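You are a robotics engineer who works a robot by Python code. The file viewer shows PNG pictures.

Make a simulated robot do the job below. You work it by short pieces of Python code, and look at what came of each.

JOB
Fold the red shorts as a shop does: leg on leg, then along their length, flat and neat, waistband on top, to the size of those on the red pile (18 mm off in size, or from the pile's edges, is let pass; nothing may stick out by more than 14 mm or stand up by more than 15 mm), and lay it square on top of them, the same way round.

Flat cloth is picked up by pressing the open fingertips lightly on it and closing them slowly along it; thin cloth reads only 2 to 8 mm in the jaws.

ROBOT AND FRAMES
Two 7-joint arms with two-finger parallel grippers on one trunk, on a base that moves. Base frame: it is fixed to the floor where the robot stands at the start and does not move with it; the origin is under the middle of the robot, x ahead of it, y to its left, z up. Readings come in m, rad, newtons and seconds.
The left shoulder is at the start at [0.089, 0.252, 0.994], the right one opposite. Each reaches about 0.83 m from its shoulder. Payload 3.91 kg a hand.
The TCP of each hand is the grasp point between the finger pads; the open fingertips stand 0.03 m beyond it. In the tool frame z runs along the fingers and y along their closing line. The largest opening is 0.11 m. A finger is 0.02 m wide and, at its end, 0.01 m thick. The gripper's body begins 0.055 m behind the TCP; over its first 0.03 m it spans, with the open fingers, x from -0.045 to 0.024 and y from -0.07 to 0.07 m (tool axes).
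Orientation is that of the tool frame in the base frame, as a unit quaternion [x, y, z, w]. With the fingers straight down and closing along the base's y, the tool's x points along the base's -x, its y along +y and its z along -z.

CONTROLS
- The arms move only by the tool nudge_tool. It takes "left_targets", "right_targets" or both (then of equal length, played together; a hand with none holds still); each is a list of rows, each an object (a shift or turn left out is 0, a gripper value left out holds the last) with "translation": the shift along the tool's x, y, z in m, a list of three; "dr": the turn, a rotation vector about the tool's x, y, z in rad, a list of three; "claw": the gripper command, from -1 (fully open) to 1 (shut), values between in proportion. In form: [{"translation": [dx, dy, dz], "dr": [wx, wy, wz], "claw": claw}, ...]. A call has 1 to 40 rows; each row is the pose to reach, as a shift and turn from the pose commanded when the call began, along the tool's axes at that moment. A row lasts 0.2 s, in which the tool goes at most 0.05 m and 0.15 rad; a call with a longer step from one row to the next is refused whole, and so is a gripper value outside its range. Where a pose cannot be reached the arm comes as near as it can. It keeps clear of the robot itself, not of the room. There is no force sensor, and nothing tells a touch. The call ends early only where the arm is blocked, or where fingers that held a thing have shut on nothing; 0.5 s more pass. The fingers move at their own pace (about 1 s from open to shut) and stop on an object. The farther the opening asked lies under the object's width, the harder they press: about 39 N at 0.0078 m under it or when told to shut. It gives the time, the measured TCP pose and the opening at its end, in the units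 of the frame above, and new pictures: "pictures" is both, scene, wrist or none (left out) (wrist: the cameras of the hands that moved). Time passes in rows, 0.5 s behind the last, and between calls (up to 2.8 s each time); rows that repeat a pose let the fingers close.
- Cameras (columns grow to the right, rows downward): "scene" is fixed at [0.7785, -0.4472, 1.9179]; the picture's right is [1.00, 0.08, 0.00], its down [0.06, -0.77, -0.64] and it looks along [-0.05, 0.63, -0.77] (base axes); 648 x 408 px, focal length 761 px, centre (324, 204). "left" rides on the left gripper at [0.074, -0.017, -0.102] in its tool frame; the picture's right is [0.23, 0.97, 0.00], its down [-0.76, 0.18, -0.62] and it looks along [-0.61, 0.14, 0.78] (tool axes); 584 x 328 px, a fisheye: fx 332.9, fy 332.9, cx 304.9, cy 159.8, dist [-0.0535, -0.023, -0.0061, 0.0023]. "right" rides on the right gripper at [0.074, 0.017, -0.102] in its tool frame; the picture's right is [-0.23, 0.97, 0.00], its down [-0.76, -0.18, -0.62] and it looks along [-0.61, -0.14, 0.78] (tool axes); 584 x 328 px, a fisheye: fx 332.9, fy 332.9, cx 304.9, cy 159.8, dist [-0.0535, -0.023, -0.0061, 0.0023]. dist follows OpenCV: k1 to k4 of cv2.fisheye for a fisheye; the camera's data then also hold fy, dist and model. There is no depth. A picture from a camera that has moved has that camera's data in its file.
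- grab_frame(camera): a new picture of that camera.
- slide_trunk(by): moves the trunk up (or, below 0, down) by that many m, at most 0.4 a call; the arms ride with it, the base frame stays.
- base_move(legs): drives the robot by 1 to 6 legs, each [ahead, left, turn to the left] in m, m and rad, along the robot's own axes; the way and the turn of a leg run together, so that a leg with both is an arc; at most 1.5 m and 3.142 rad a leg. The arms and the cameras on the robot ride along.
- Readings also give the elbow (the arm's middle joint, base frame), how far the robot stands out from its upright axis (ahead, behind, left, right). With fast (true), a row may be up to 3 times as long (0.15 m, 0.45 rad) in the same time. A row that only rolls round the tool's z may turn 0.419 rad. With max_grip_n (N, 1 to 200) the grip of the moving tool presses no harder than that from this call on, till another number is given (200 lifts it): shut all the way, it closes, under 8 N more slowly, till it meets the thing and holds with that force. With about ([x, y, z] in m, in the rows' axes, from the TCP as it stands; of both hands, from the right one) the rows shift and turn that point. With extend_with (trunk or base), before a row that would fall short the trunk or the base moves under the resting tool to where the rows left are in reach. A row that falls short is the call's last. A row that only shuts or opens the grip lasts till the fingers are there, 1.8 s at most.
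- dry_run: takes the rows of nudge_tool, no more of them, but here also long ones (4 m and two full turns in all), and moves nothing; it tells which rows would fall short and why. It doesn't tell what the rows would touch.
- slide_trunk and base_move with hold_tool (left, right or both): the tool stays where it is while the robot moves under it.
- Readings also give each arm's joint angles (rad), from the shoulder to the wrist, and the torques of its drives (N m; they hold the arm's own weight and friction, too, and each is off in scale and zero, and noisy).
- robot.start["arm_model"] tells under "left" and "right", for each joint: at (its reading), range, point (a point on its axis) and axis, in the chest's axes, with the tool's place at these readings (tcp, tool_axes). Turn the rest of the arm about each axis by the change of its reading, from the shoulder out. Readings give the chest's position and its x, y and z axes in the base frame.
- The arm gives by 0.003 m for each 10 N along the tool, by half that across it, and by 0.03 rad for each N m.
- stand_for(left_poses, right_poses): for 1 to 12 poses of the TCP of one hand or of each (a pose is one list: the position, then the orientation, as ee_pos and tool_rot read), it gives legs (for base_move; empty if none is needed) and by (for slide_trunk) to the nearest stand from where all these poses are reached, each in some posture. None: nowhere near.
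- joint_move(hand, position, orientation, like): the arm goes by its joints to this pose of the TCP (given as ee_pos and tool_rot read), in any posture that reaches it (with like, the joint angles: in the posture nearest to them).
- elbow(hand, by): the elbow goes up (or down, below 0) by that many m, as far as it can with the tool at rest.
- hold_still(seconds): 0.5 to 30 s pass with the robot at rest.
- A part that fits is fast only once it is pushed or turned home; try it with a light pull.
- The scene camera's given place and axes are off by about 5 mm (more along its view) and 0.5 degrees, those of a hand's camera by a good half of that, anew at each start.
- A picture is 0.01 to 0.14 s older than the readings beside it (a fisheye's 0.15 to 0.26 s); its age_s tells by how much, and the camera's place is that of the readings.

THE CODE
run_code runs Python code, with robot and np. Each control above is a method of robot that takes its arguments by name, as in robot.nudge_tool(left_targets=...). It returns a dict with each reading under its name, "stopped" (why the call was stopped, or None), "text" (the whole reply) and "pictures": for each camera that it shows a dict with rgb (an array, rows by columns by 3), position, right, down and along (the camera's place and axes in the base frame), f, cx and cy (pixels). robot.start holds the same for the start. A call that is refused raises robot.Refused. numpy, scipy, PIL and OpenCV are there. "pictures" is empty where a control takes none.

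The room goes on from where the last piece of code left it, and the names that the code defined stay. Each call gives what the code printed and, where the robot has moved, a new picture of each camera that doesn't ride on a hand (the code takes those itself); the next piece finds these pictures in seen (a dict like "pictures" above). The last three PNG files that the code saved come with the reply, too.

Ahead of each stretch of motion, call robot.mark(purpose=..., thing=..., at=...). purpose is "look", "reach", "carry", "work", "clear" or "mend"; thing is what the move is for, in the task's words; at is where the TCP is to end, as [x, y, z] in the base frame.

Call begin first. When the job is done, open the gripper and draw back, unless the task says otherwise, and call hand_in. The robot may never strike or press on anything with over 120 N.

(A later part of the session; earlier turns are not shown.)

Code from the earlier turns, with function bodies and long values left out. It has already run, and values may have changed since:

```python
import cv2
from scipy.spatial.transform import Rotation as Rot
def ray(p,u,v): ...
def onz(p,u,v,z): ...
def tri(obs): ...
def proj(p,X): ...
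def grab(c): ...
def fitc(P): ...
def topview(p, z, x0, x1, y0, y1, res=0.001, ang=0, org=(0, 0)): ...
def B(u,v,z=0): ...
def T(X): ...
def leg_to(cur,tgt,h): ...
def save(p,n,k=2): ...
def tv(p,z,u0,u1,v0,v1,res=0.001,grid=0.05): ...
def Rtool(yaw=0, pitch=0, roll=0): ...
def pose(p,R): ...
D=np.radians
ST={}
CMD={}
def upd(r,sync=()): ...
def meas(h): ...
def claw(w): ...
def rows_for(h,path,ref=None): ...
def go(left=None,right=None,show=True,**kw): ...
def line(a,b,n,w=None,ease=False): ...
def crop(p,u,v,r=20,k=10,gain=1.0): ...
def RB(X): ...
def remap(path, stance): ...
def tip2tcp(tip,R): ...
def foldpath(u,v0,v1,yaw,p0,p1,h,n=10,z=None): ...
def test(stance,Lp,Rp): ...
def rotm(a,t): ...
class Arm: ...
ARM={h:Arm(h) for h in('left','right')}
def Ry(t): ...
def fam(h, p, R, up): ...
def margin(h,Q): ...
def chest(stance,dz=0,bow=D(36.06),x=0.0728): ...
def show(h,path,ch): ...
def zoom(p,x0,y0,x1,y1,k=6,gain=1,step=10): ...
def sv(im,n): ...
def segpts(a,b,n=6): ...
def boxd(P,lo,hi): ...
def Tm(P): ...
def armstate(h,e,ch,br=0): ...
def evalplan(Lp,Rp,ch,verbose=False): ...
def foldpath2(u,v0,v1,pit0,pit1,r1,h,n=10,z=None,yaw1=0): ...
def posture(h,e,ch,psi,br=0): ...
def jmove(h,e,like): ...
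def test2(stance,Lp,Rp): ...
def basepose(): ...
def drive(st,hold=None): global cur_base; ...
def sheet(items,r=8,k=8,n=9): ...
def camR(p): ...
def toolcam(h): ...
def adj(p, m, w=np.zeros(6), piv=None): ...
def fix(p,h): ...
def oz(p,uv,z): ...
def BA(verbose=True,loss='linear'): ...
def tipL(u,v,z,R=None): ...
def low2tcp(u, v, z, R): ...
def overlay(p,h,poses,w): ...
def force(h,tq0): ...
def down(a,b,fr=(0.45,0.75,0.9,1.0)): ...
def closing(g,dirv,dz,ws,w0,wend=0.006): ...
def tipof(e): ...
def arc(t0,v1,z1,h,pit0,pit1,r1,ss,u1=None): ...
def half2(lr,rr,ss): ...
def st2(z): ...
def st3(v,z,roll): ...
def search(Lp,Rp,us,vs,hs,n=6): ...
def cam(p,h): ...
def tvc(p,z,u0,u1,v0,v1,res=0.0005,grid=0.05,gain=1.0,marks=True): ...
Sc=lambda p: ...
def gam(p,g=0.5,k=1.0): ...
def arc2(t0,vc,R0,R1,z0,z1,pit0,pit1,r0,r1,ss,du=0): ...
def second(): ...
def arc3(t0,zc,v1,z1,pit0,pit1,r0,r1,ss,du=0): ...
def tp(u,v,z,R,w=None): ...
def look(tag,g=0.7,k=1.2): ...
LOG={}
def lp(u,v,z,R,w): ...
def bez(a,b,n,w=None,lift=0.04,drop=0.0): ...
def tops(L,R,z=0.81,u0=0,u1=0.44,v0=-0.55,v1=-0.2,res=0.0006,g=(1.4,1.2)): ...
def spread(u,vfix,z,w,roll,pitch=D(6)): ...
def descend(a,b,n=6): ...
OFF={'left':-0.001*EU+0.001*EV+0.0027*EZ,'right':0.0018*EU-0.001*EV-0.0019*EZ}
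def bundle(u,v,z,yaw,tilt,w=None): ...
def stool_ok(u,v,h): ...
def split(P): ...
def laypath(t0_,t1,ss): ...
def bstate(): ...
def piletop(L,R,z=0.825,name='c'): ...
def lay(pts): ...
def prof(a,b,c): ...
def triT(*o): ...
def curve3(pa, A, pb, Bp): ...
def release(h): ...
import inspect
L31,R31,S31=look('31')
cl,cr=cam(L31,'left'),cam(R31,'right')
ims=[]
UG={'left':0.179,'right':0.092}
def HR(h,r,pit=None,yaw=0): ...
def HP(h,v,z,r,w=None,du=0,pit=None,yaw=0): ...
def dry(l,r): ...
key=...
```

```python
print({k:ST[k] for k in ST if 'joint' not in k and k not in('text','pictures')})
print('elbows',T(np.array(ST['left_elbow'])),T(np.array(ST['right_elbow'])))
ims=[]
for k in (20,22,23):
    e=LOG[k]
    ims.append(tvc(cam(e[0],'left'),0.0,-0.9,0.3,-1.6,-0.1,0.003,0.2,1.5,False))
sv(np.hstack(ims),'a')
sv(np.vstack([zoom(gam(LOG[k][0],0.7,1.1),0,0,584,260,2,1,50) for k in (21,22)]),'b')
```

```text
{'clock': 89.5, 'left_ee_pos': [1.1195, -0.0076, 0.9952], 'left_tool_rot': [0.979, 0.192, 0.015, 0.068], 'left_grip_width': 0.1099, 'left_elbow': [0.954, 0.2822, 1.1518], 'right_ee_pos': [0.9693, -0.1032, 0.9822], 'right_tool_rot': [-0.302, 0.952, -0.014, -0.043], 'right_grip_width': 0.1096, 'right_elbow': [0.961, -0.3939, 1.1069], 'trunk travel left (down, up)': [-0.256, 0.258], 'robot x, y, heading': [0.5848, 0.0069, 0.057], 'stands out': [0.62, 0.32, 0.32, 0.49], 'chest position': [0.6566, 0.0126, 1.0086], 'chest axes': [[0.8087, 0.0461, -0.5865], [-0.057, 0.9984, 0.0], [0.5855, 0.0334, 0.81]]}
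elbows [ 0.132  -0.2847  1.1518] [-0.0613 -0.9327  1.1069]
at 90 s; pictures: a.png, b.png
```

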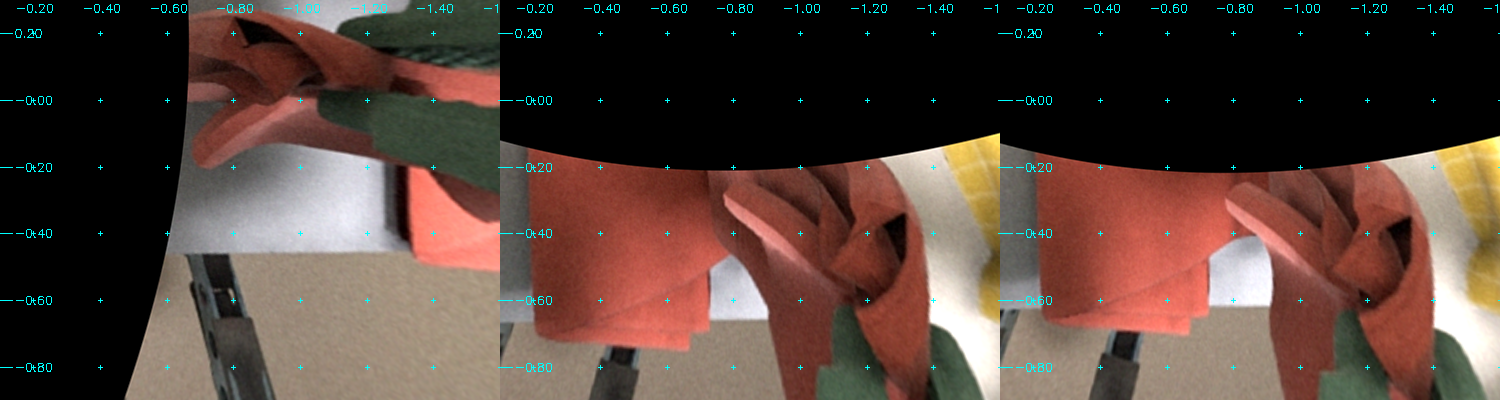

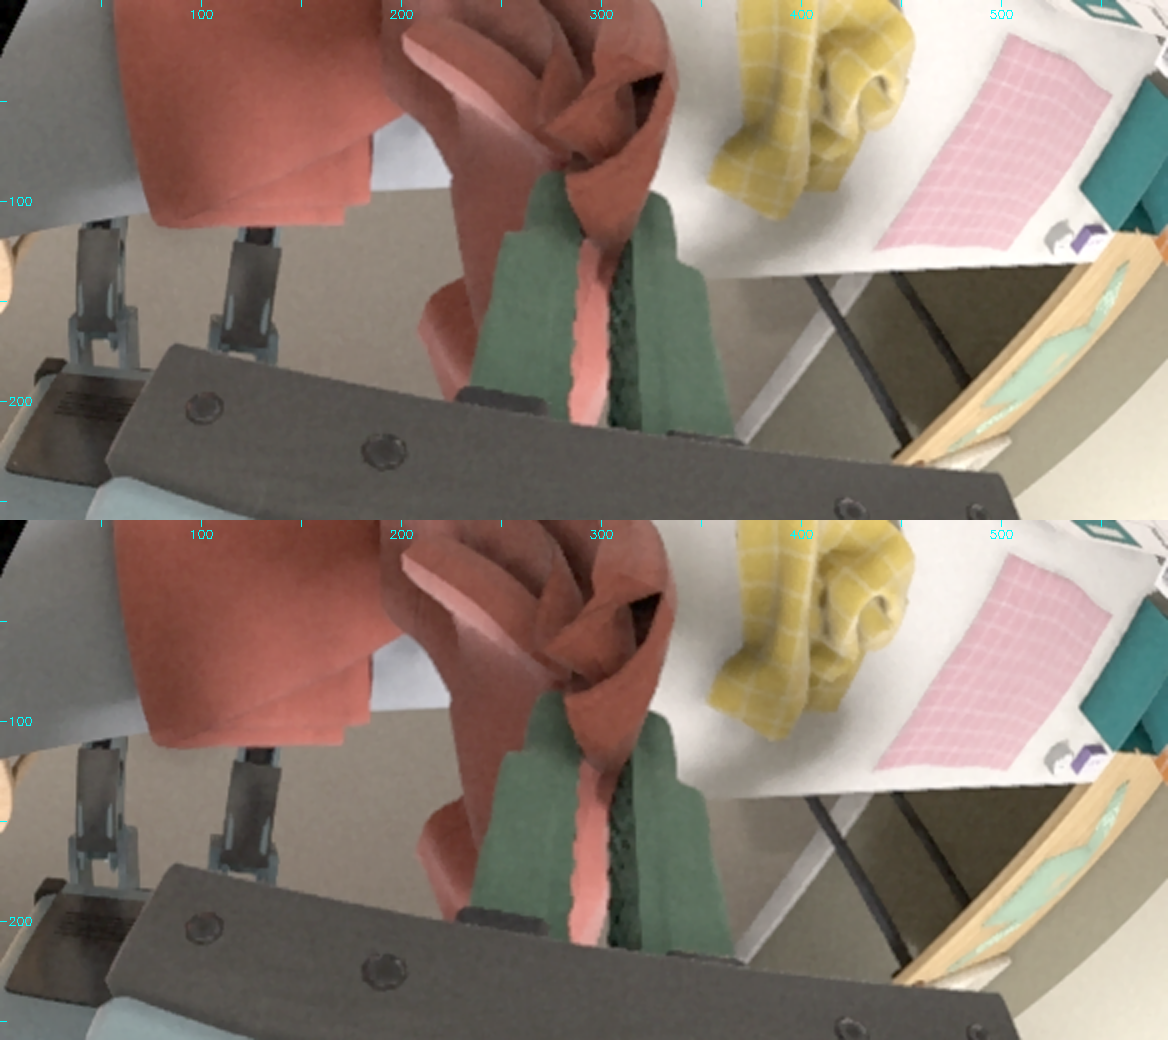

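```python
c22=cam(LOG[22][0],'left')
print('baseboard',oz(c22,(376,218),0.0),oz(c22,(436,138),0.0),'leg',[oz(c22,(403,140),z) for z in (0.2,0.5)],[oz(c22,(452,222),z) for z in (0.5,0.8)])
c24=cam(LOG[24][0],'left');c26=cam(LOG[26][0],'left')
print('frame corner',triT((c22,446,229),(c26,388,187)))
key=[(-0.72,0.89,15),(-0.72,0.832,15),(-0.715,0.835,8),(-0.70,1.0,5),(-0.75,1.165,0),(-0.76,1.145,0),(-0.62,1.09,0),(-0.535,1.01,0),(-0.62,0.98,8),(-0.69,0.91,15),(-0.712,0.84,15)]
for st in [(-0.30,-0.58,D(-14)),(-0.30,-0.62,D(-10)),(-0.30,-0.66,D(0)),(-0.33,-0.62,D(-10))]:
    print(st,dry(remap([HP('left',*k) for k in key],st),remap([HP('right',*k) for k in key],st)))
```

```text
baseboard [-2.1403 -2.4318  0.    ] [-1.0323 -2.4215  0.    ] leg [array([-0.8062, -1.8443,  0.2   ]), array([-0.46  , -1.4601,  0.5   ])] [array([-1.4488, -2.5789,  0.5   ]), array([-0.6245, -1.6538,  0.8   ])]
frame corner (array([-0.4441, -1.3549,  0.8899]), array([0.0382, 0.0382]))
(-0.3, -0.58, np.float64(-0.24434609527920614)) left hand would fall short: row 5, 6 (row 5: joint 1, 6 at its end (1 is at the shoulder); short by 0.033 m and 0.017 rad; another posture of the arm reaches the last pose; with extend_with the robot looks for a place from which the rows are in reach)
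right hand would fall short: row 5, 6, 7, 8 (row 5: the arm would meet the robot's body; short by 0.083 m and 0.035 rad; another posture of the arm reaches the last pose; with extend_with the robot looks for a place from which the rows are in reach)
(-0.3, -0.62, np.float64(-0.17453292519943295)) left hand would fall short: row 5, 6 (row 5: joint 1, 6 at its end (1 is at the shoulder); short by 0.023 m and 0.017 rad; another posture of the arm reaches the last pose; with extend_with the robot looks for a place from which the rows are in reach)
right hand would fall short: row 5, 6, 7, 8, 9, 10 (row 5: the arm would meet the robot's body; short by 0.106 m and 0.07 rad; another posture of the arm reaches the last pose; with extend_with the robot looks for a place from which the rows are in reach)
(-0.3, -0.66, np.float64(0.0)) left hand would fall short: row 5, 6, 7 (row 5: the arm would meet the robot's body; short by 0.063 m and 0.035 rad; another posture of the arm reaches the last pose; with extend_with the robot looks for a place from which the rows are in reach)
right hand would fall short: row 5, 6, 7, 8 (row 5: the arm would meet the robot's body; short by 0.149 m and 0.087 rad; another posture of the arm reaches the last pose; with extend_with the robot looks for a place from which the rows are in reach)
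(-0.33, -0.62, np.float64(-0.17453292519943295)) left hand would fall short: row 5, 6 (row 5: joint 1, 6 at its end (1 is at the shoulder); short by 0.044 m and 0.017 rad; another posture of the arm reaches the last pose; with extend_with the robot looks for a place from which the rows are in reach)
right hand would fall short: row 5, 6, 7, 8, 9 (row 5: the arm would meet the robot's body; short by 0.036 m and 0.017 rad; another posture of the arm reaches the last pose; with extend_with the robot looks for a place from which the rows are in reach)
at 90 s; pictures: scene
```

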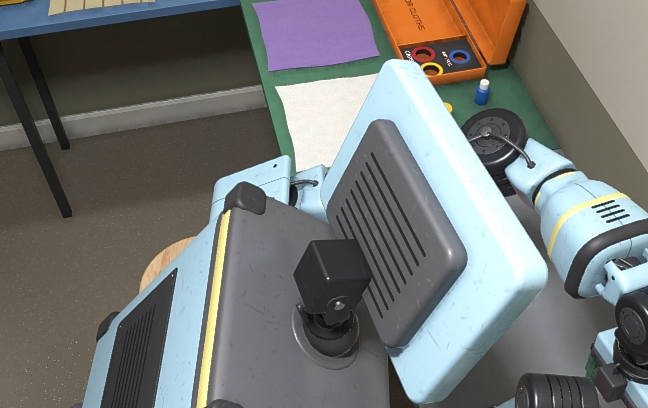

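```python
def P7(e): return list(map(float,e[0]))+list(map(float,Rot.from_matrix(e[1]).as_quat()))
def sf(key,**kw):
    o=robot.stand_for(left_poses=[P7(HP('left',*k)) for k in key],right_poses=[P7(HP('right',*k)) for k in key]); return o['text']
print(sf(key))
print(sf(key[:3]))
print(sf(key[3:8]))
print(robot.start['chest position'],robot.start['chest axes'],robot.start['trunk travel left (down, up)'])
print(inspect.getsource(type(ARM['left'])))
print(robot.start['arm_model']['left'])
```

```text
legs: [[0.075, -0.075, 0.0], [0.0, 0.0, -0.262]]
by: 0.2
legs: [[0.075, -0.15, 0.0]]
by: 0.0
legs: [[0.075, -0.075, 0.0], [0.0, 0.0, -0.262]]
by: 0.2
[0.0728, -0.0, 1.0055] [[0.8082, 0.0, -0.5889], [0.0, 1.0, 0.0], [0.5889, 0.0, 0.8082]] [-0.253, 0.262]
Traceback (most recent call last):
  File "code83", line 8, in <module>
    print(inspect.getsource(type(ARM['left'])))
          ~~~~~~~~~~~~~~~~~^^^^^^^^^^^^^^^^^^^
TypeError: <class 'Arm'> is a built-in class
at 90 s; pictures: scene
```

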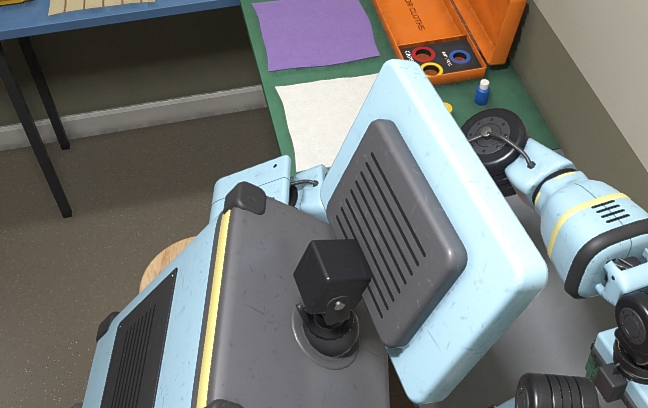

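```python
def sf2(key,st):
    o=robot.stand_for(left_poses=[P7(e) for e in remap([HP('left',*k) for k in key],st)],right_poses=[P7(e) for e in remap([HP('right',*k) for k in key],st)]); return o['text'].replace('\n',' ')
import time
for st in [(-0.30,-0.54,D(-20)),(-0.30,-0.58,D(-14)),(-0.30,-0.62,D(-10)),(-0.30,-0.66,D(-5)),(-0.30,-0.58,D(-25)),(-0.27,-0.60,D(-14))]:
    t=time.time();print(np.round(st,2),sf2(key,st),round(time.time()-t,1))
print(robot.start['arm_model']['left'])
print([n for n in dir(ARM['left']) if not n.startswith('_')])
sv(np.array(robot.start['pictures']['scene']['rgb']),'a')
```

```text
[-0.3  -0.54 -0.35] legs: [[0.075, 0.0, 0.0]] by: 0.2 0.2
[-0.3  -0.58 -0.24] legs: [[0.075, 0.0, 0.0]] by: 0.2 0.2
[-0.3  -0.62 -0.17] legs: [[0.075, 0.0, 0.0]] by: 0.2 0.2
[-0.3  -0.66 -0.09] legs: [[0.075, 0.0, 0.0]] by: 0.2 0.2
[-0.3  -0.58 -0.44] legs: [[0.075, 0.0, 0.0], [0.0, 0.0, 0.262]] by: 0.2 0.2
[-0.27 -0.6  -0.24] legs: [[0.075, 0.0, 0.0]] by: 0.2 0.2
{'at': [0.4311, 2.33595, 0.76445, 1.80799, 2.42164, -1.74638, 0.71192], 'range': [[-1.15192, 2.96706], [-0.40143, 2.56563], [-2.56563, 2.56563], [0.03491, 2.51327], [-2.86234, 2.86234], [-2.00713, 2.00713], [-3.00197, 3.00197]], 'point': [[0.02, 0.182, 0.0], [0.02, 0.252, 0.0], [-0.0089, 0.324, 0.0628], [-0.0629, 0.4777, 0.2321], [-0.0188, 0.4329, 0.3134], [0.0862, 0.3001, 0.4358], [0.1188, 0.3001, 0.3915]], 'axis': [[0.0, -1.0, 0.0], [0.9085, 0.0, 0.4178], [0.2894, -0.7213, -0.6292], [0.8464, 0.4999, -0.1838], [-0.5026, 0.6355, -0.5861], [-0.5201, -0.7638, -0.3821], [-0.5921, 0.0, 0.8059]], 'slides': [False, False, False, False, False, False, False], 'tcp': [0.1987, 0.3001, 0.2827], 'tool_axes': [[-0.8058, -0.0104, -0.592], [-0.0083, 0.9999, -0.0062], [0.5921, 0.0, -0.8059]]}
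['A', 'P', 'R', 'fk', 'h', 'ik', 'jac', 'lim', 'q0', 'tcp']
at 90 s; pictures: scene, a.png
```

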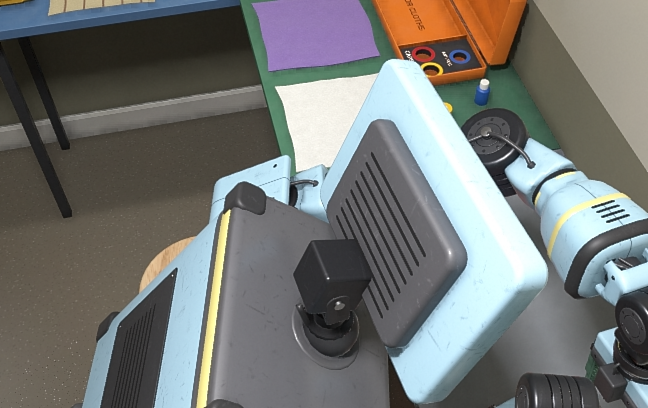

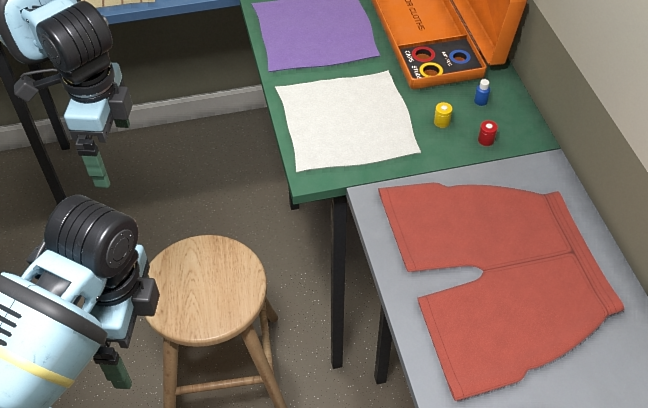

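```python
key=[(-0.72,0.89,12,20),(-0.72,0.832,12,20),(-0.715,0.835,6,10),(-0.70,1.0,-10,20),(-0.75,1.165,-30,40),(-0.76,1.145,-30,40),(-0.62,1.09,-25,40),(-0.535,1.01,-15,35),(-0.62,0.98,-5,30),(-0.69,0.91,5,25),(-0.712,0.84,10,20)]
def paths(key): return [HP('left',k[0],k[1],k[2]) for k in key],[HP('right',k[0],k[1],k[3]) for k in key]
for st in [(-0.30,-0.53,D(-14)),(-0.30,-0.56,D(-14)),(-0.30,-0.60,D(-14)),(-0.30,-0.52,D(-25)),(-0.33,-0.58,D(-14)),(-0.33,-0.62,D(-14)),(-0.30,-0.62,D(0))]:
    l,r=paths(key)
    print(np.round(st,2),dry(remap(l,st),remap(r,st))[:420],'\n')
```

```text
[-0.3  -0.53 -0.24] every row is in reach 

[-0.3  -0.56 -0.24] right hand would fall short: row 7, 8, 9 (row 7: the arm would meet the robot's body; short by 0.079 m and 0.0 rad; another posture of the arm reaches the last pose; with extend_with the robot looks for a place from which the rows are in reach) 

[-0.3  -0.6  -0.24] right hand would fall short: row 5, 6, 7 (row 5: the arm would meet the robot's body; short by 0.065 m and 0.14 rad; another posture of the arm reaches the last pose; with extend_with the robot looks for a place from which the rows are in reach) 

[-0.3  -0.52 -0.44] every row is in reach 

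[-0.33 -0.58 -0.24] every row is in reach 

[-0.33 -0.62 -0.24] every row is in reach 

[-0.3  -0.62  0.  ] left hand would fall short: row 1, 2, 3, 11 (row 1: the arm would meet the robot's body; short by 0.025 m and 0.105 rad; another posture of the arm reaches the last pose; with extend_with the robot looks for a place from which the rows are in reach)
right hand would fall short: row 5, 6, 7, 8 (row 5: the arm would meet the robot's body; short by 0.141 m and 0.297 rad; another posture of the arm reaches the last pose;
at 90 s; pictures: scene
```

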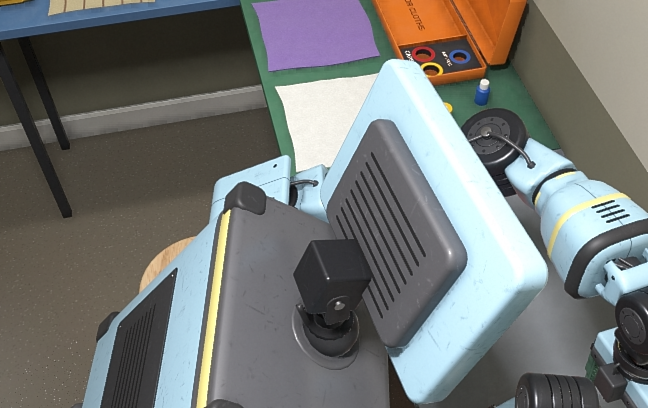

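```python
def test(key,st):
    l,r=paths(key); return dry(remap(l,st),remap(r,st)).startswith('every')
var={'base':key,
 'hi':[(k[0]-0.015,k[1]+0.02*(k[1]>0.95),k[2],k[3]) for k in key],
 'lv':[(k[0]+0.03,k[1],k[2],k[3]) for k in key],
 'less':[(k[0],k[1],max(k[2],-15),min(k[3],25)) for k in key],
 'tilt':[(k[0]-0.015,k[1],k[2]+(10 if k[1]<0.9 else 0),k[3]) for k in key]}
for st in [(-0.33,-0.58,-14),(-0.33,-0.55,-20),(-0.33,-0.58,-22),(-0.35,-0.60,-18),(-0.32,-0.54,-22),(-0.35,-0.57,-20),(-0.35,-0.63,-14)]:
    s=(st[0],st[1],D(st[2]));print(st,{n:test(k,s) for n,k in var.items()})
```

```text
(-0.33, -0.58, -14) {'base': True, 'hi': True, 'lv': True, 'less': True, 'tilt': False}
(-0.33, -0.55, -20) {'base': True, 'hi': True, 'lv': True, 'less': True, 'tilt': True}
(-0.33, -0.58, -22) {'base': True, 'hi': True, 'lv': True, 'less': True, 'tilt': True}
(-0.35, -0.6, -18) {'base': True, 'hi': True, 'lv': True, 'less': True, 'tilt': True}
(-0.32, -0.54, -22) {'base': True, 'hi': True, 'lv': True, 'less': True, 'tilt': True}
(-0.35, -0.57, -20) {'base': True, 'hi': True, 'lv': True, 'less': True, 'tilt': True}
(-0.35, -0.63, -14) {'base': True, 'hi': True, 'lv': True, 'less': True, 'tilt': True}
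at 90 s; pictures: scene
```

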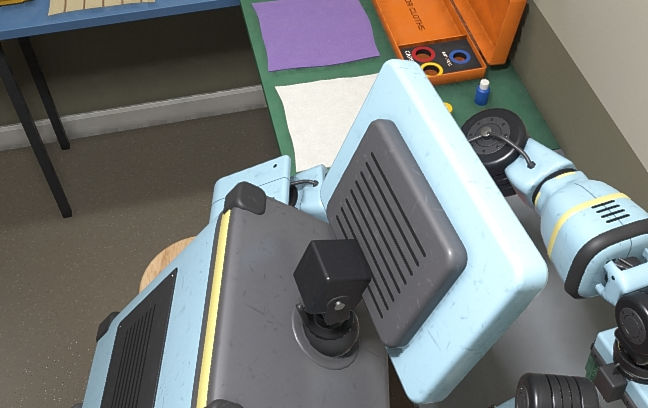

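```python
robot.mark(purpose='mend',thing='red shorts: step to the waistband to lay the length fold again',at=[float(x) for x in B(0.135,-0.72,0.87)])
r=drive((-0.335,-0.565,D(-20)))
L32,R32,S32=look(32)
piletop(L32,R32,0.84,'c')
```

```text
[0.005432425601835508, -0.13062624618598537, -0.10583518184964766] None [-0.3303 -0.5634  0.    ] -20.02369662637681 [ 0.1501 -0.7886  0.9953] [-0.0252 -0.8165  0.9821] 91.4
at 91 s; pictures: scene, a.png, b.png, c.png
```

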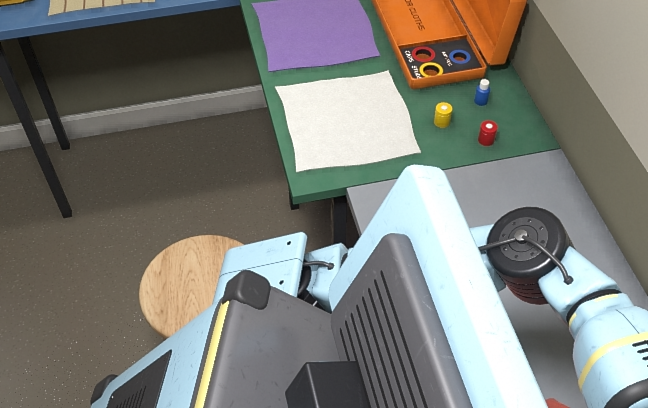

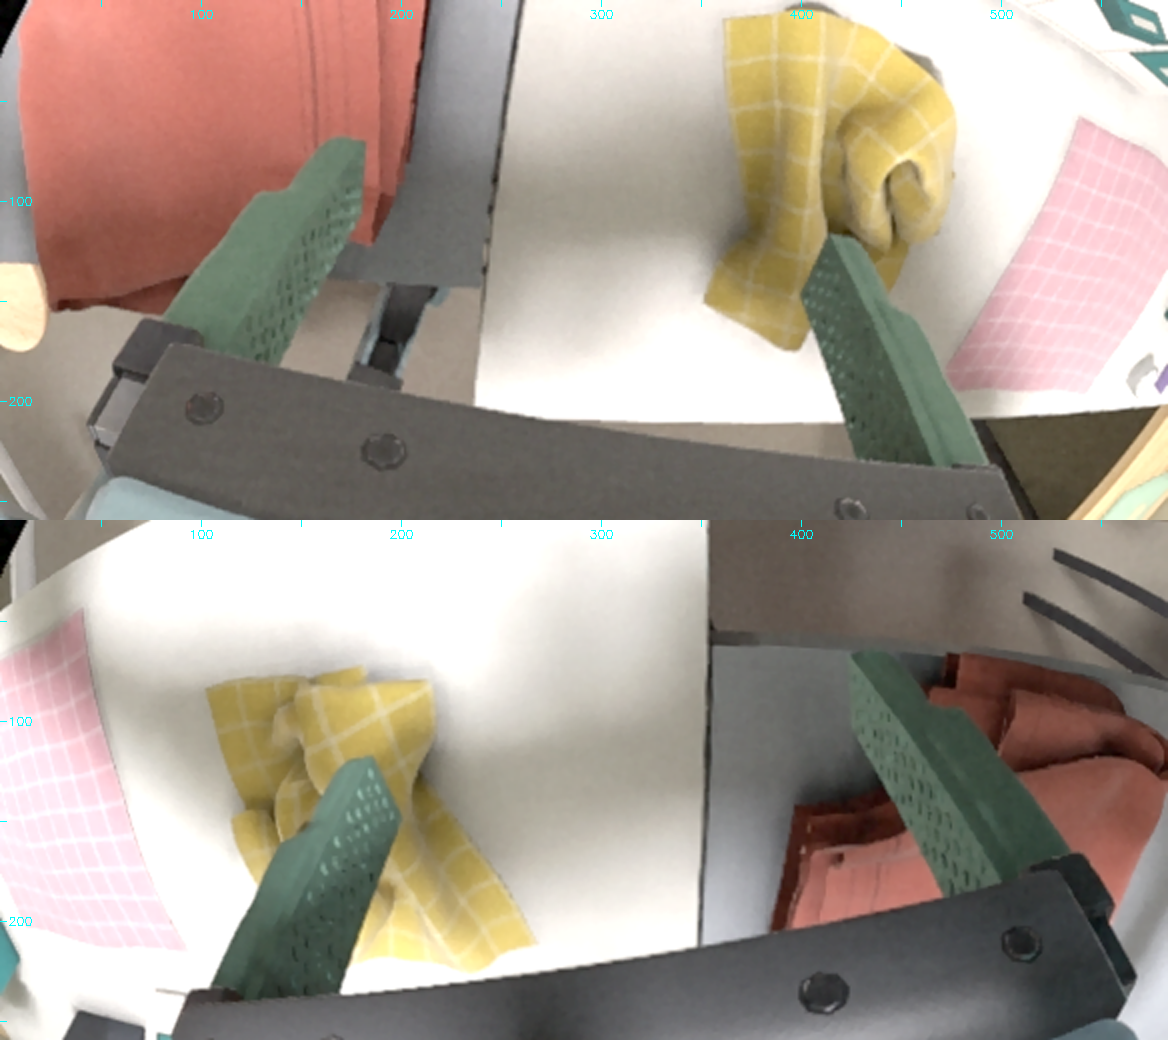

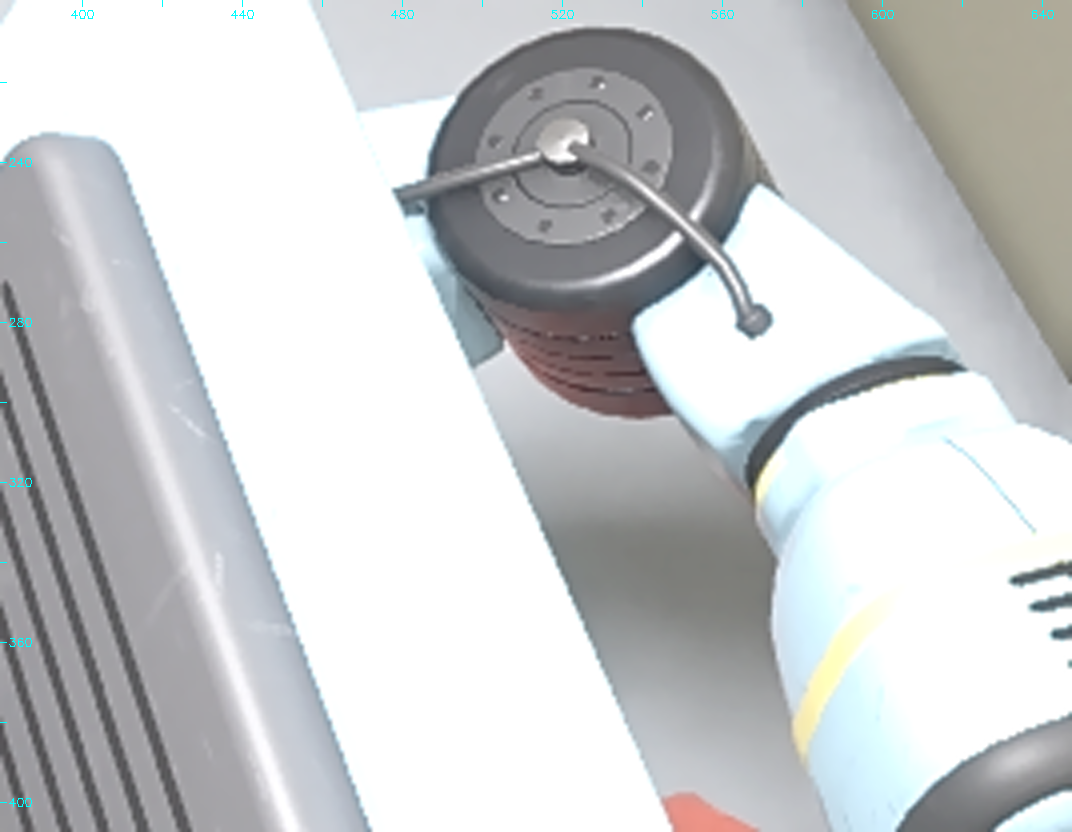

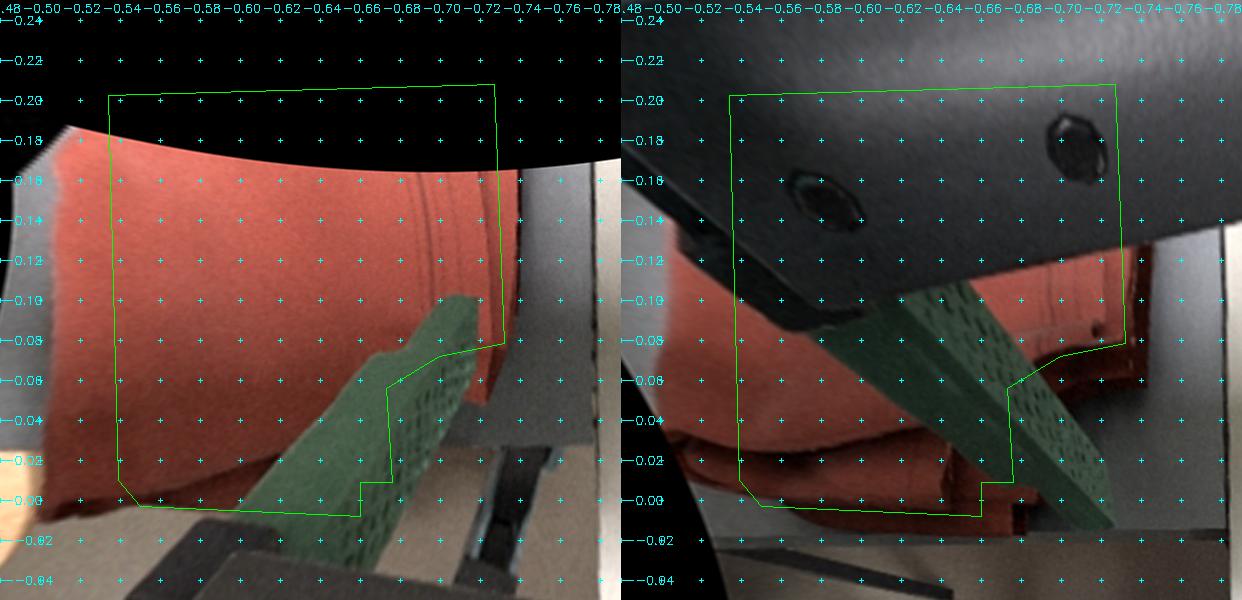

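```python
sv(zoom(gam(R32,0.55,1.2),370,110,480,215,9,1,10),'a')
sv(zoom(gam(R32,0.55,1.2),450,50,584,150,8,1,10),'b')
sv(zoom(gam(L32,0.6,1.1),140,0,270,150,7,1,10),'c')
print(T(np.array(cam(L32,'left')['position'])),T(np.array(cam(R32,'right')['position'])))
```

```text
[ 0.2229 -0.7618  1.0981] [-0.086  -0.8136  1.0819]
at 91 s; pictures: a.png, b.png, c.png
```

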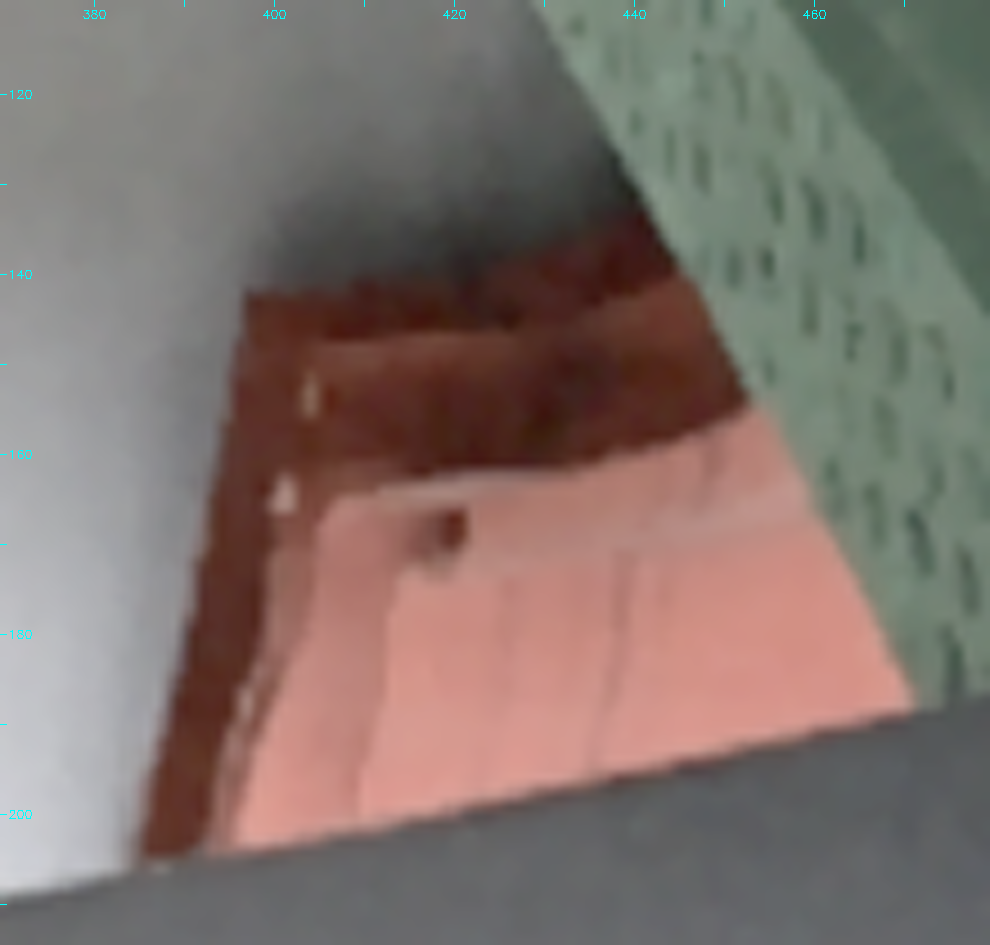

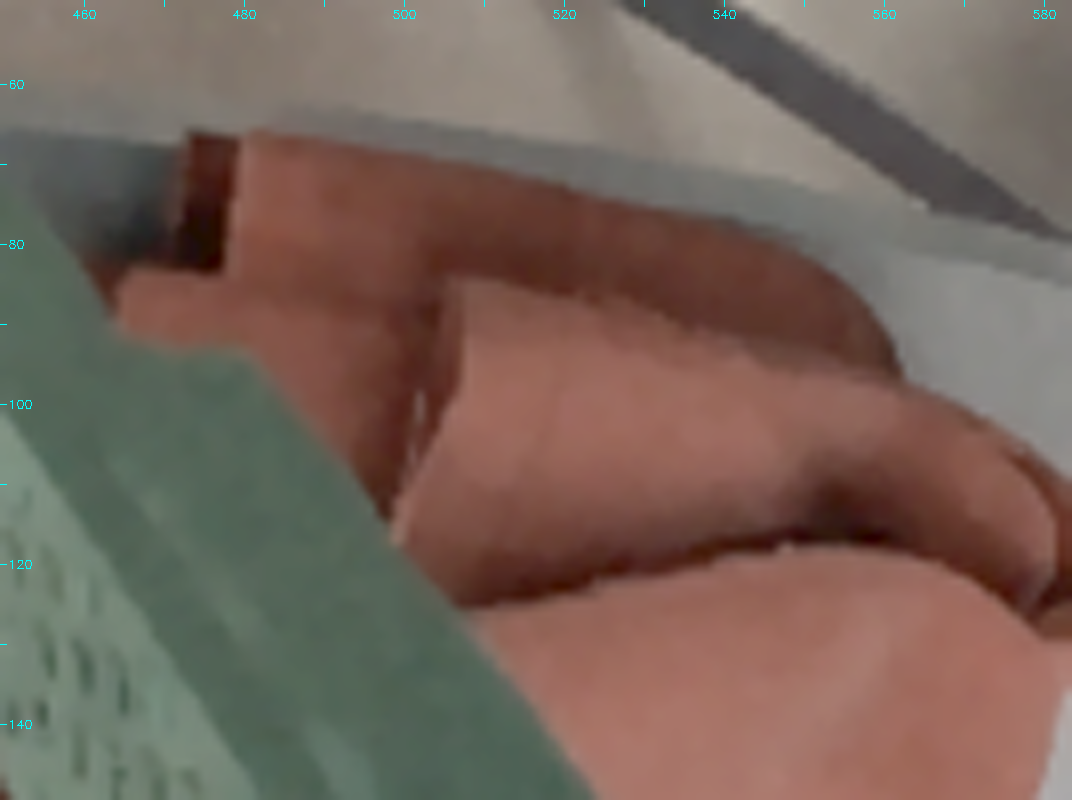

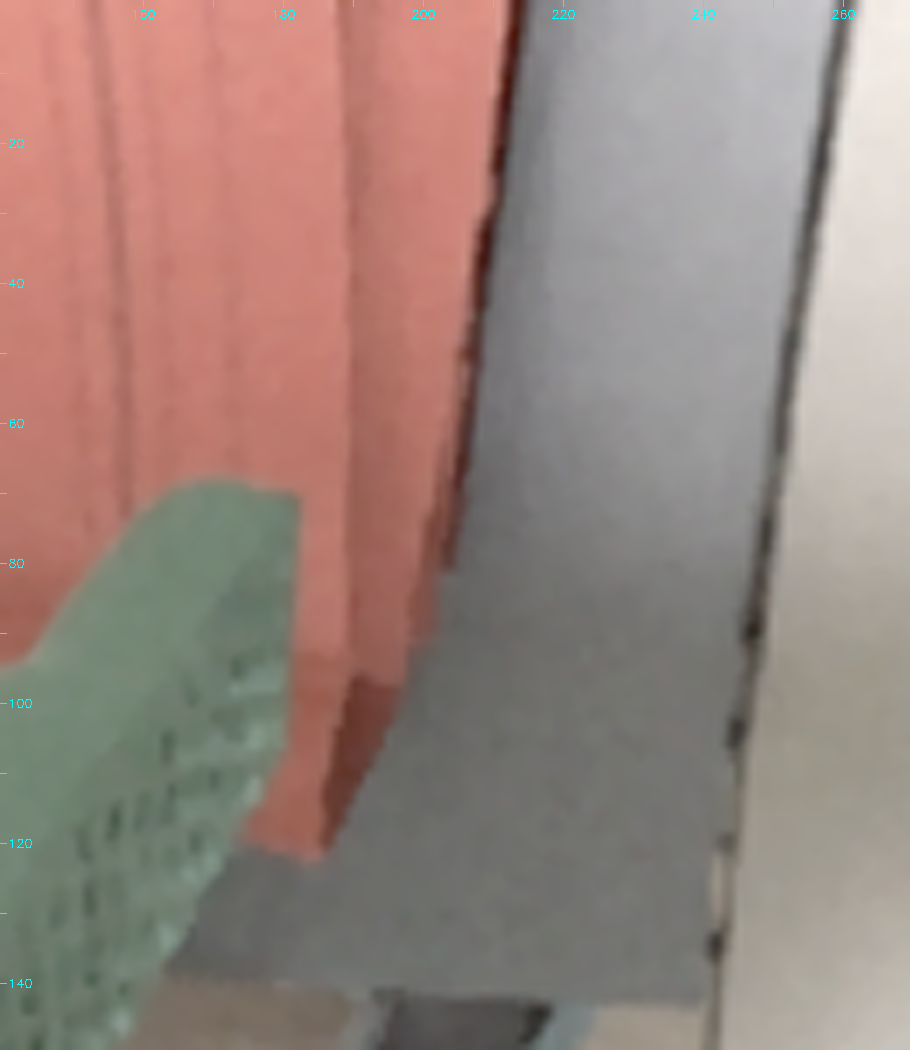

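```python
cl2,cr2=cam(L32,'left'),cam(R32,'right')
print('top waist corner',triT((cl2,186,122),(cr2,421.5,166.5)),'was (0.0662,-0.7282,0.8644)')
print('pile upper hem',oz(cr2,(464.5,83.5),0.8219),'was (0.0065,-0.6801)')
print('inner hem',oz(cr2,(507,85),0.8388),'was (-0.0013,-0.6433)')
print('pile bottom waist corner',oz(cr2,(397,142),0.80),oz(cr2,(385,205),0.80),' L',oz(cl2,(204.5,81),0.80),oz(cl2,(215,1),0.80))
print('ply34 corner',triT((cr,217,82),(cr2,404,147.5)), [oz(cr2,(404,147.5),z) for z in (0.812,0.825,0.835)])
print('ply2 kink',triT((cl2,197,98),(cr2,405,166)))
print('table corner',oz(cl2,(241,143),0.80),oz(cr2,(355,63),0.80),'before',oz(cl,(351,194),0.80))
print('lower hem',oz(cr2,(473,66),0.80),oz(cr2,(480,66),0.812))
for z in (0.83,0.845): print('edge L',[oz(cl2,q,z) for q in [(212.5,1),(206.5,40),(201,70),(189,2),(190,60)]])
```

```text
top waist corner (array([ 0.0649, -0.7263,  0.8647]), array([0.0007, 0.0007])) was (0.0662,-0.7282,0.8644)
pile upper hem [ 0.0053 -0.6788  0.8219] was (0.0065,-0.6801)
inner hem [-0.0034 -0.6416  0.8388] was (-0.0013,-0.6433)
pile bottom waist corner [ 0.0795 -0.7311  0.8   ] [ 0.163  -0.7337  0.8   ]  L [ 0.0722 -0.7354  0.8   ] [ 0.1554 -0.7375  0.8   ]
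ply34 corner (array([ 0.0695, -0.7317,  0.8276]), array([0.0002, 0.0002])) [array([ 0.0787, -0.7267,  0.812 ]), array([ 0.0708, -0.7308,  0.825 ]), array([ 0.0647, -0.7341,  0.835 ])]
ply2 kink (array([ 0.0778, -0.7336,  0.845 ]), array([0., 0.]))
table corner [-0.0013 -0.7802  0.8   ] [-0.0015 -0.7777  0.8   ] before [-0.0014 -0.778   0.8   ]
lower hem [-0.006  -0.6607  0.8   ] [-0.0102 -0.6594  0.812 ]
edge L [array([ 0.1621, -0.7379,  0.83  ]), array([ 0.1268, -0.7367,  0.83  ]), array([ 0.098 , -0.7342,  0.83  ]), array([ 0.1601, -0.7183,  0.83  ]), array([ 0.1071, -0.7236,  0.83  ])]
edge L [array([ 0.1655, -0.7392,  0.845 ]), array([ 0.1322, -0.7381,  0.845 ]), array([ 0.105 , -0.7357,  0.845 ]), array([ 0.1637, -0.7207,  0.845 ]), array([ 0.1135, -0.7257,  0.845 ])]
at 91 s; pictures: none, as the robot has not moved
```

```python
PIT={'left':4,'right':14}; DV={'left':0.0,'right':0.004}
def pads(h,vi,zi,vo,zo,w=None):
    ww=float(np.hypot(vi-vo,zi-zo)); r=np.degrees(np.arctan2(zi-zo,vi-vo))
    return HP(h,(vi+vo)/2+DV[h],(zi+zo)/2+0.01*np.sin(D(PIT[h])),r,ww if w is None else w)
hov={h:pads(h,-0.692,0.868,-0.747,0.858) for h in UG}
for h in UG: CMD[h]=meas(h)
pl={h:bez(CMD[h],hov[h],8,hov[h][2],lift=0.0,drop=0.04) for h in UG}
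print(dry(pl['left'],pl['right']))
for h in UG:
    P=np.array([CMD[h][0]]+[e[0] for e in pl[h]]);print(h,np.round(np.linalg.norm(np.diff(P,axis=0),axis=1),3), np.degrees(Rot.from_matrix(hov[h][1]@CMD[h][1].T).magnitude()))
    print([np.round(T(e[0]+e[1]@np.array([0.074,-0.017 if h=='left' else 0.017,-0.102])),3).tolist() for e in pl[h][::2]])
```

```text
every row is in reach
left [0.004 0.011 0.016 0.02  0.021 0.021 0.019 0.016] 18.914515292470753
[[0.226, -0.756, 1.091], [0.236, -0.747, 1.072], [0.25, -0.733, 1.041], [0.261, -0.725, 1.005]]
right [0.007 0.017 0.025 0.029 0.03  0.027 0.022 0.016] 25.63233506493264
[[-0.087, -0.809, 1.088], [-0.066, -0.784, 1.068], [-0.036, -0.749, 1.036], [-0.014, -0.722, 0.998]]
at 91 s; pictures: scene
```

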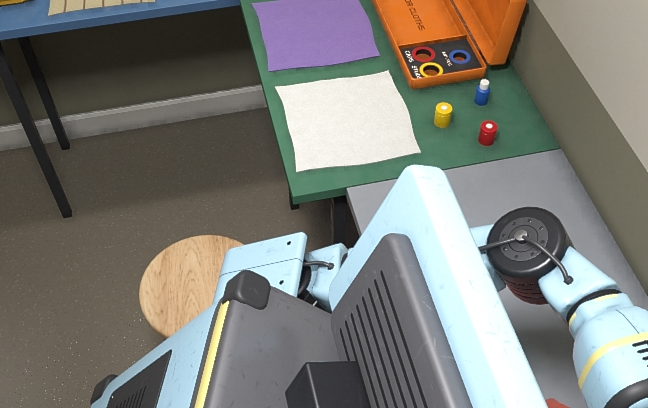

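```python
robot.mark(purpose='mend',thing='red shorts: reach for the waistband',at=[float(x) for x in hov['left'][0]])
r=go(pl['left'],pl['right'])
TQ0={h:ST[h+'_joint torques'] for h in UG}
def look2(tag,g=0.7,k=1.2):
    out=[grab('left'),grab('right')]
    sv(np.vstack([zoom(gam(out[0],g,k),0,0,584,260,2,1,50),zoom(gam(out[1],g,k),0,0,584,260,2,1,50)]),'a')
    LOG[tag]=out+[None,dict(ST)];return out
L33,R33=look2(33)
piletop(L33,R33,0.84,'c')
```

```text
left cmd [ 0.1821 -0.7259  0.8904] err mm [ 0.1 -0.8 -0. ] rot err [-0.001 -0.002  0.004] w 0.0564 tq [20.17, 2.16, 7.65, -3.23, -0.04, -0.09, 0.07]
right cmd [ 0.0829 -0.7197  0.896 ] err mm [-0.5 -1.1  0.2] rot err [ 0.001 -0.003  0.004] w 0.0556 tq [15.22, 2.38, 7.06, 1.51, -0.37, 0.52, 0.03]
at 93 s; pictures: scene, a.png, c.png
```

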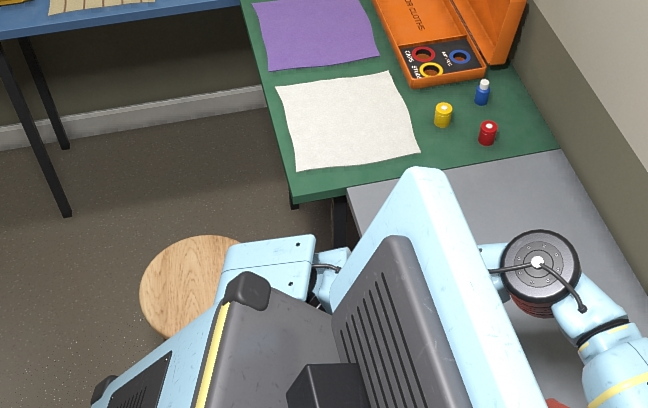

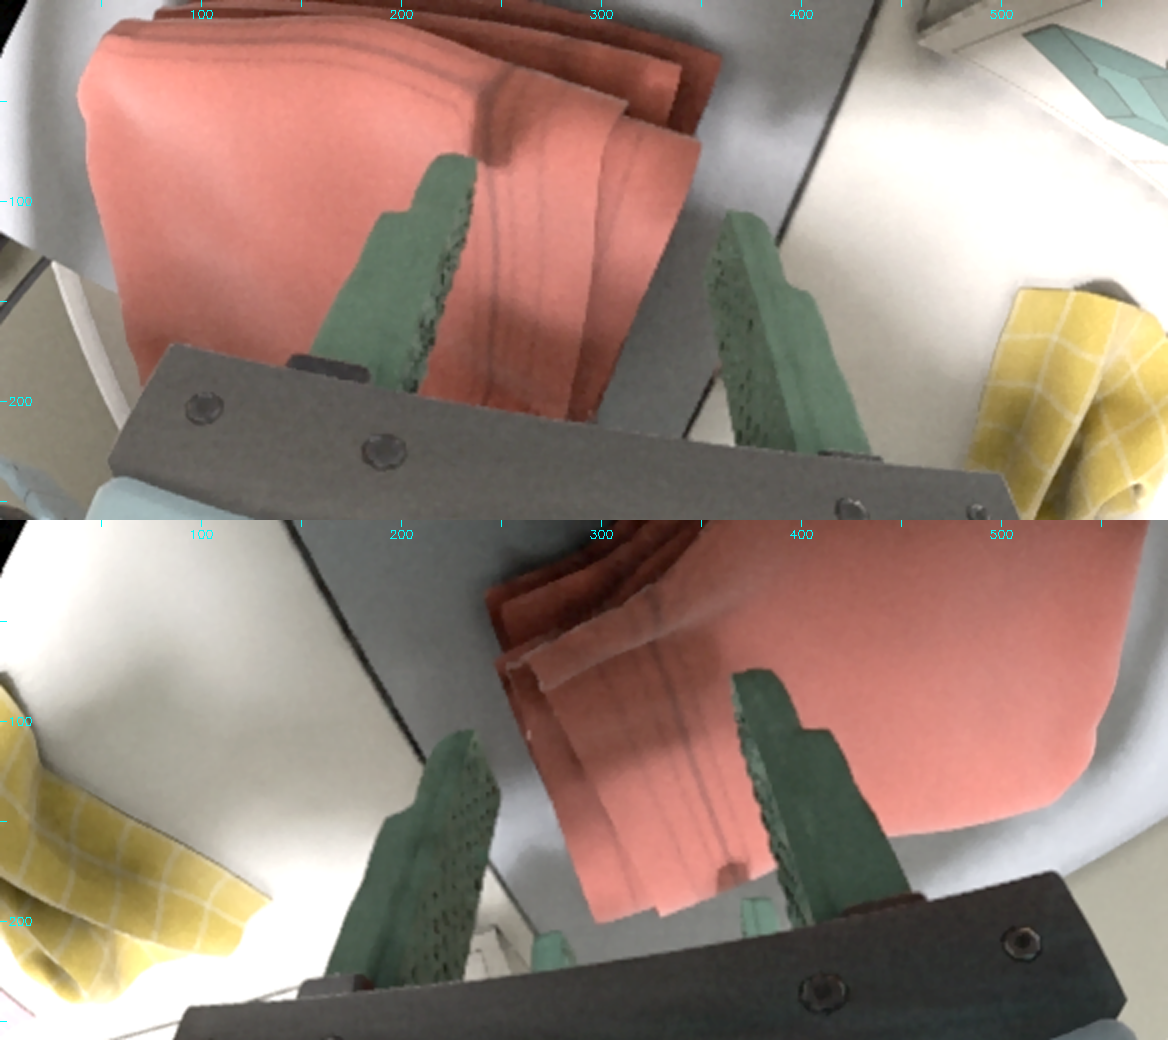

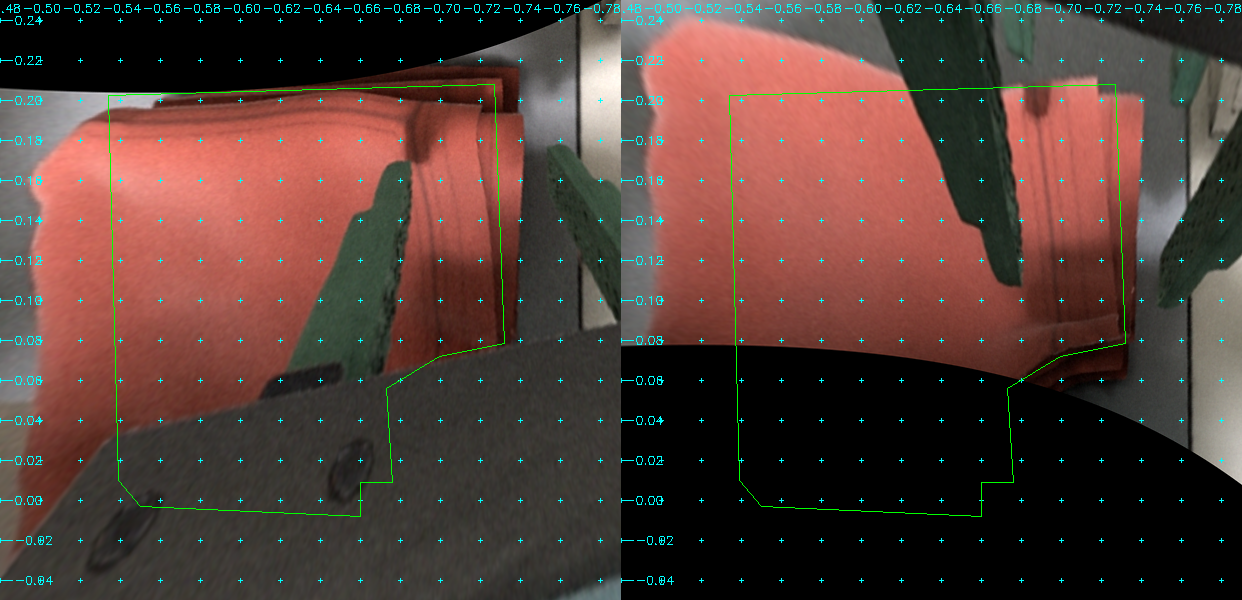

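```python
c3l,c3r=cam(L33,'left'),cam(R33,'right')
print('ply1 far corner',triT((c3l,312,50),(c3r,329,197)))
print('inner far corner',triT((c3l,349,71),(c3r,298,200)))
print('pile upper far corner',oz(c3l,(339,32),0.824),'lower',oz(c3l,(360,28),0.812), 'L31:',oz(cl,(392,53),0.824),oz(cl,(398,50),0.812))
print('near corners',[ (q,oz(c3r,q,z)) for q,z in (((243,39),0.812),((250,42),0.824),((247,72),0.8276),((261,66),0.8647))])
sv(zoom(gam(R33,0.55,1.2),230,10,350,130,8,1,10),'a')
sv(zoom(gam(L33,0.6,1.1),250,0,380,110,8,1,10),'b')
```

```text
ply1 far corner (array([ 0.2001, -0.7192,  0.8457]), array([0.001, 0.001]))
inner far corner (array([ 0.1943, -0.7401,  0.8435]), array([0.0001, 0.0001]))
pile upper far corner [ 0.2057 -0.7299  0.824 ] lower [ 0.208  -0.7403  0.812 ] L31: [ 0.2046 -0.7277  0.824 ] [ 0.2067 -0.7391  0.812 ]
near corners [((243, 39), array([ 0.0777, -0.735 ,  0.812 ])), ((250, 42), array([ 0.0744, -0.7311,  0.824 ])), ((247, 72), array([ 0.089 , -0.738 ,  0.8276])), ((261, 66), array([ 0.0639, -0.7274,  0.8647]))]
at 93 s; pictures: a.png, b.png
```

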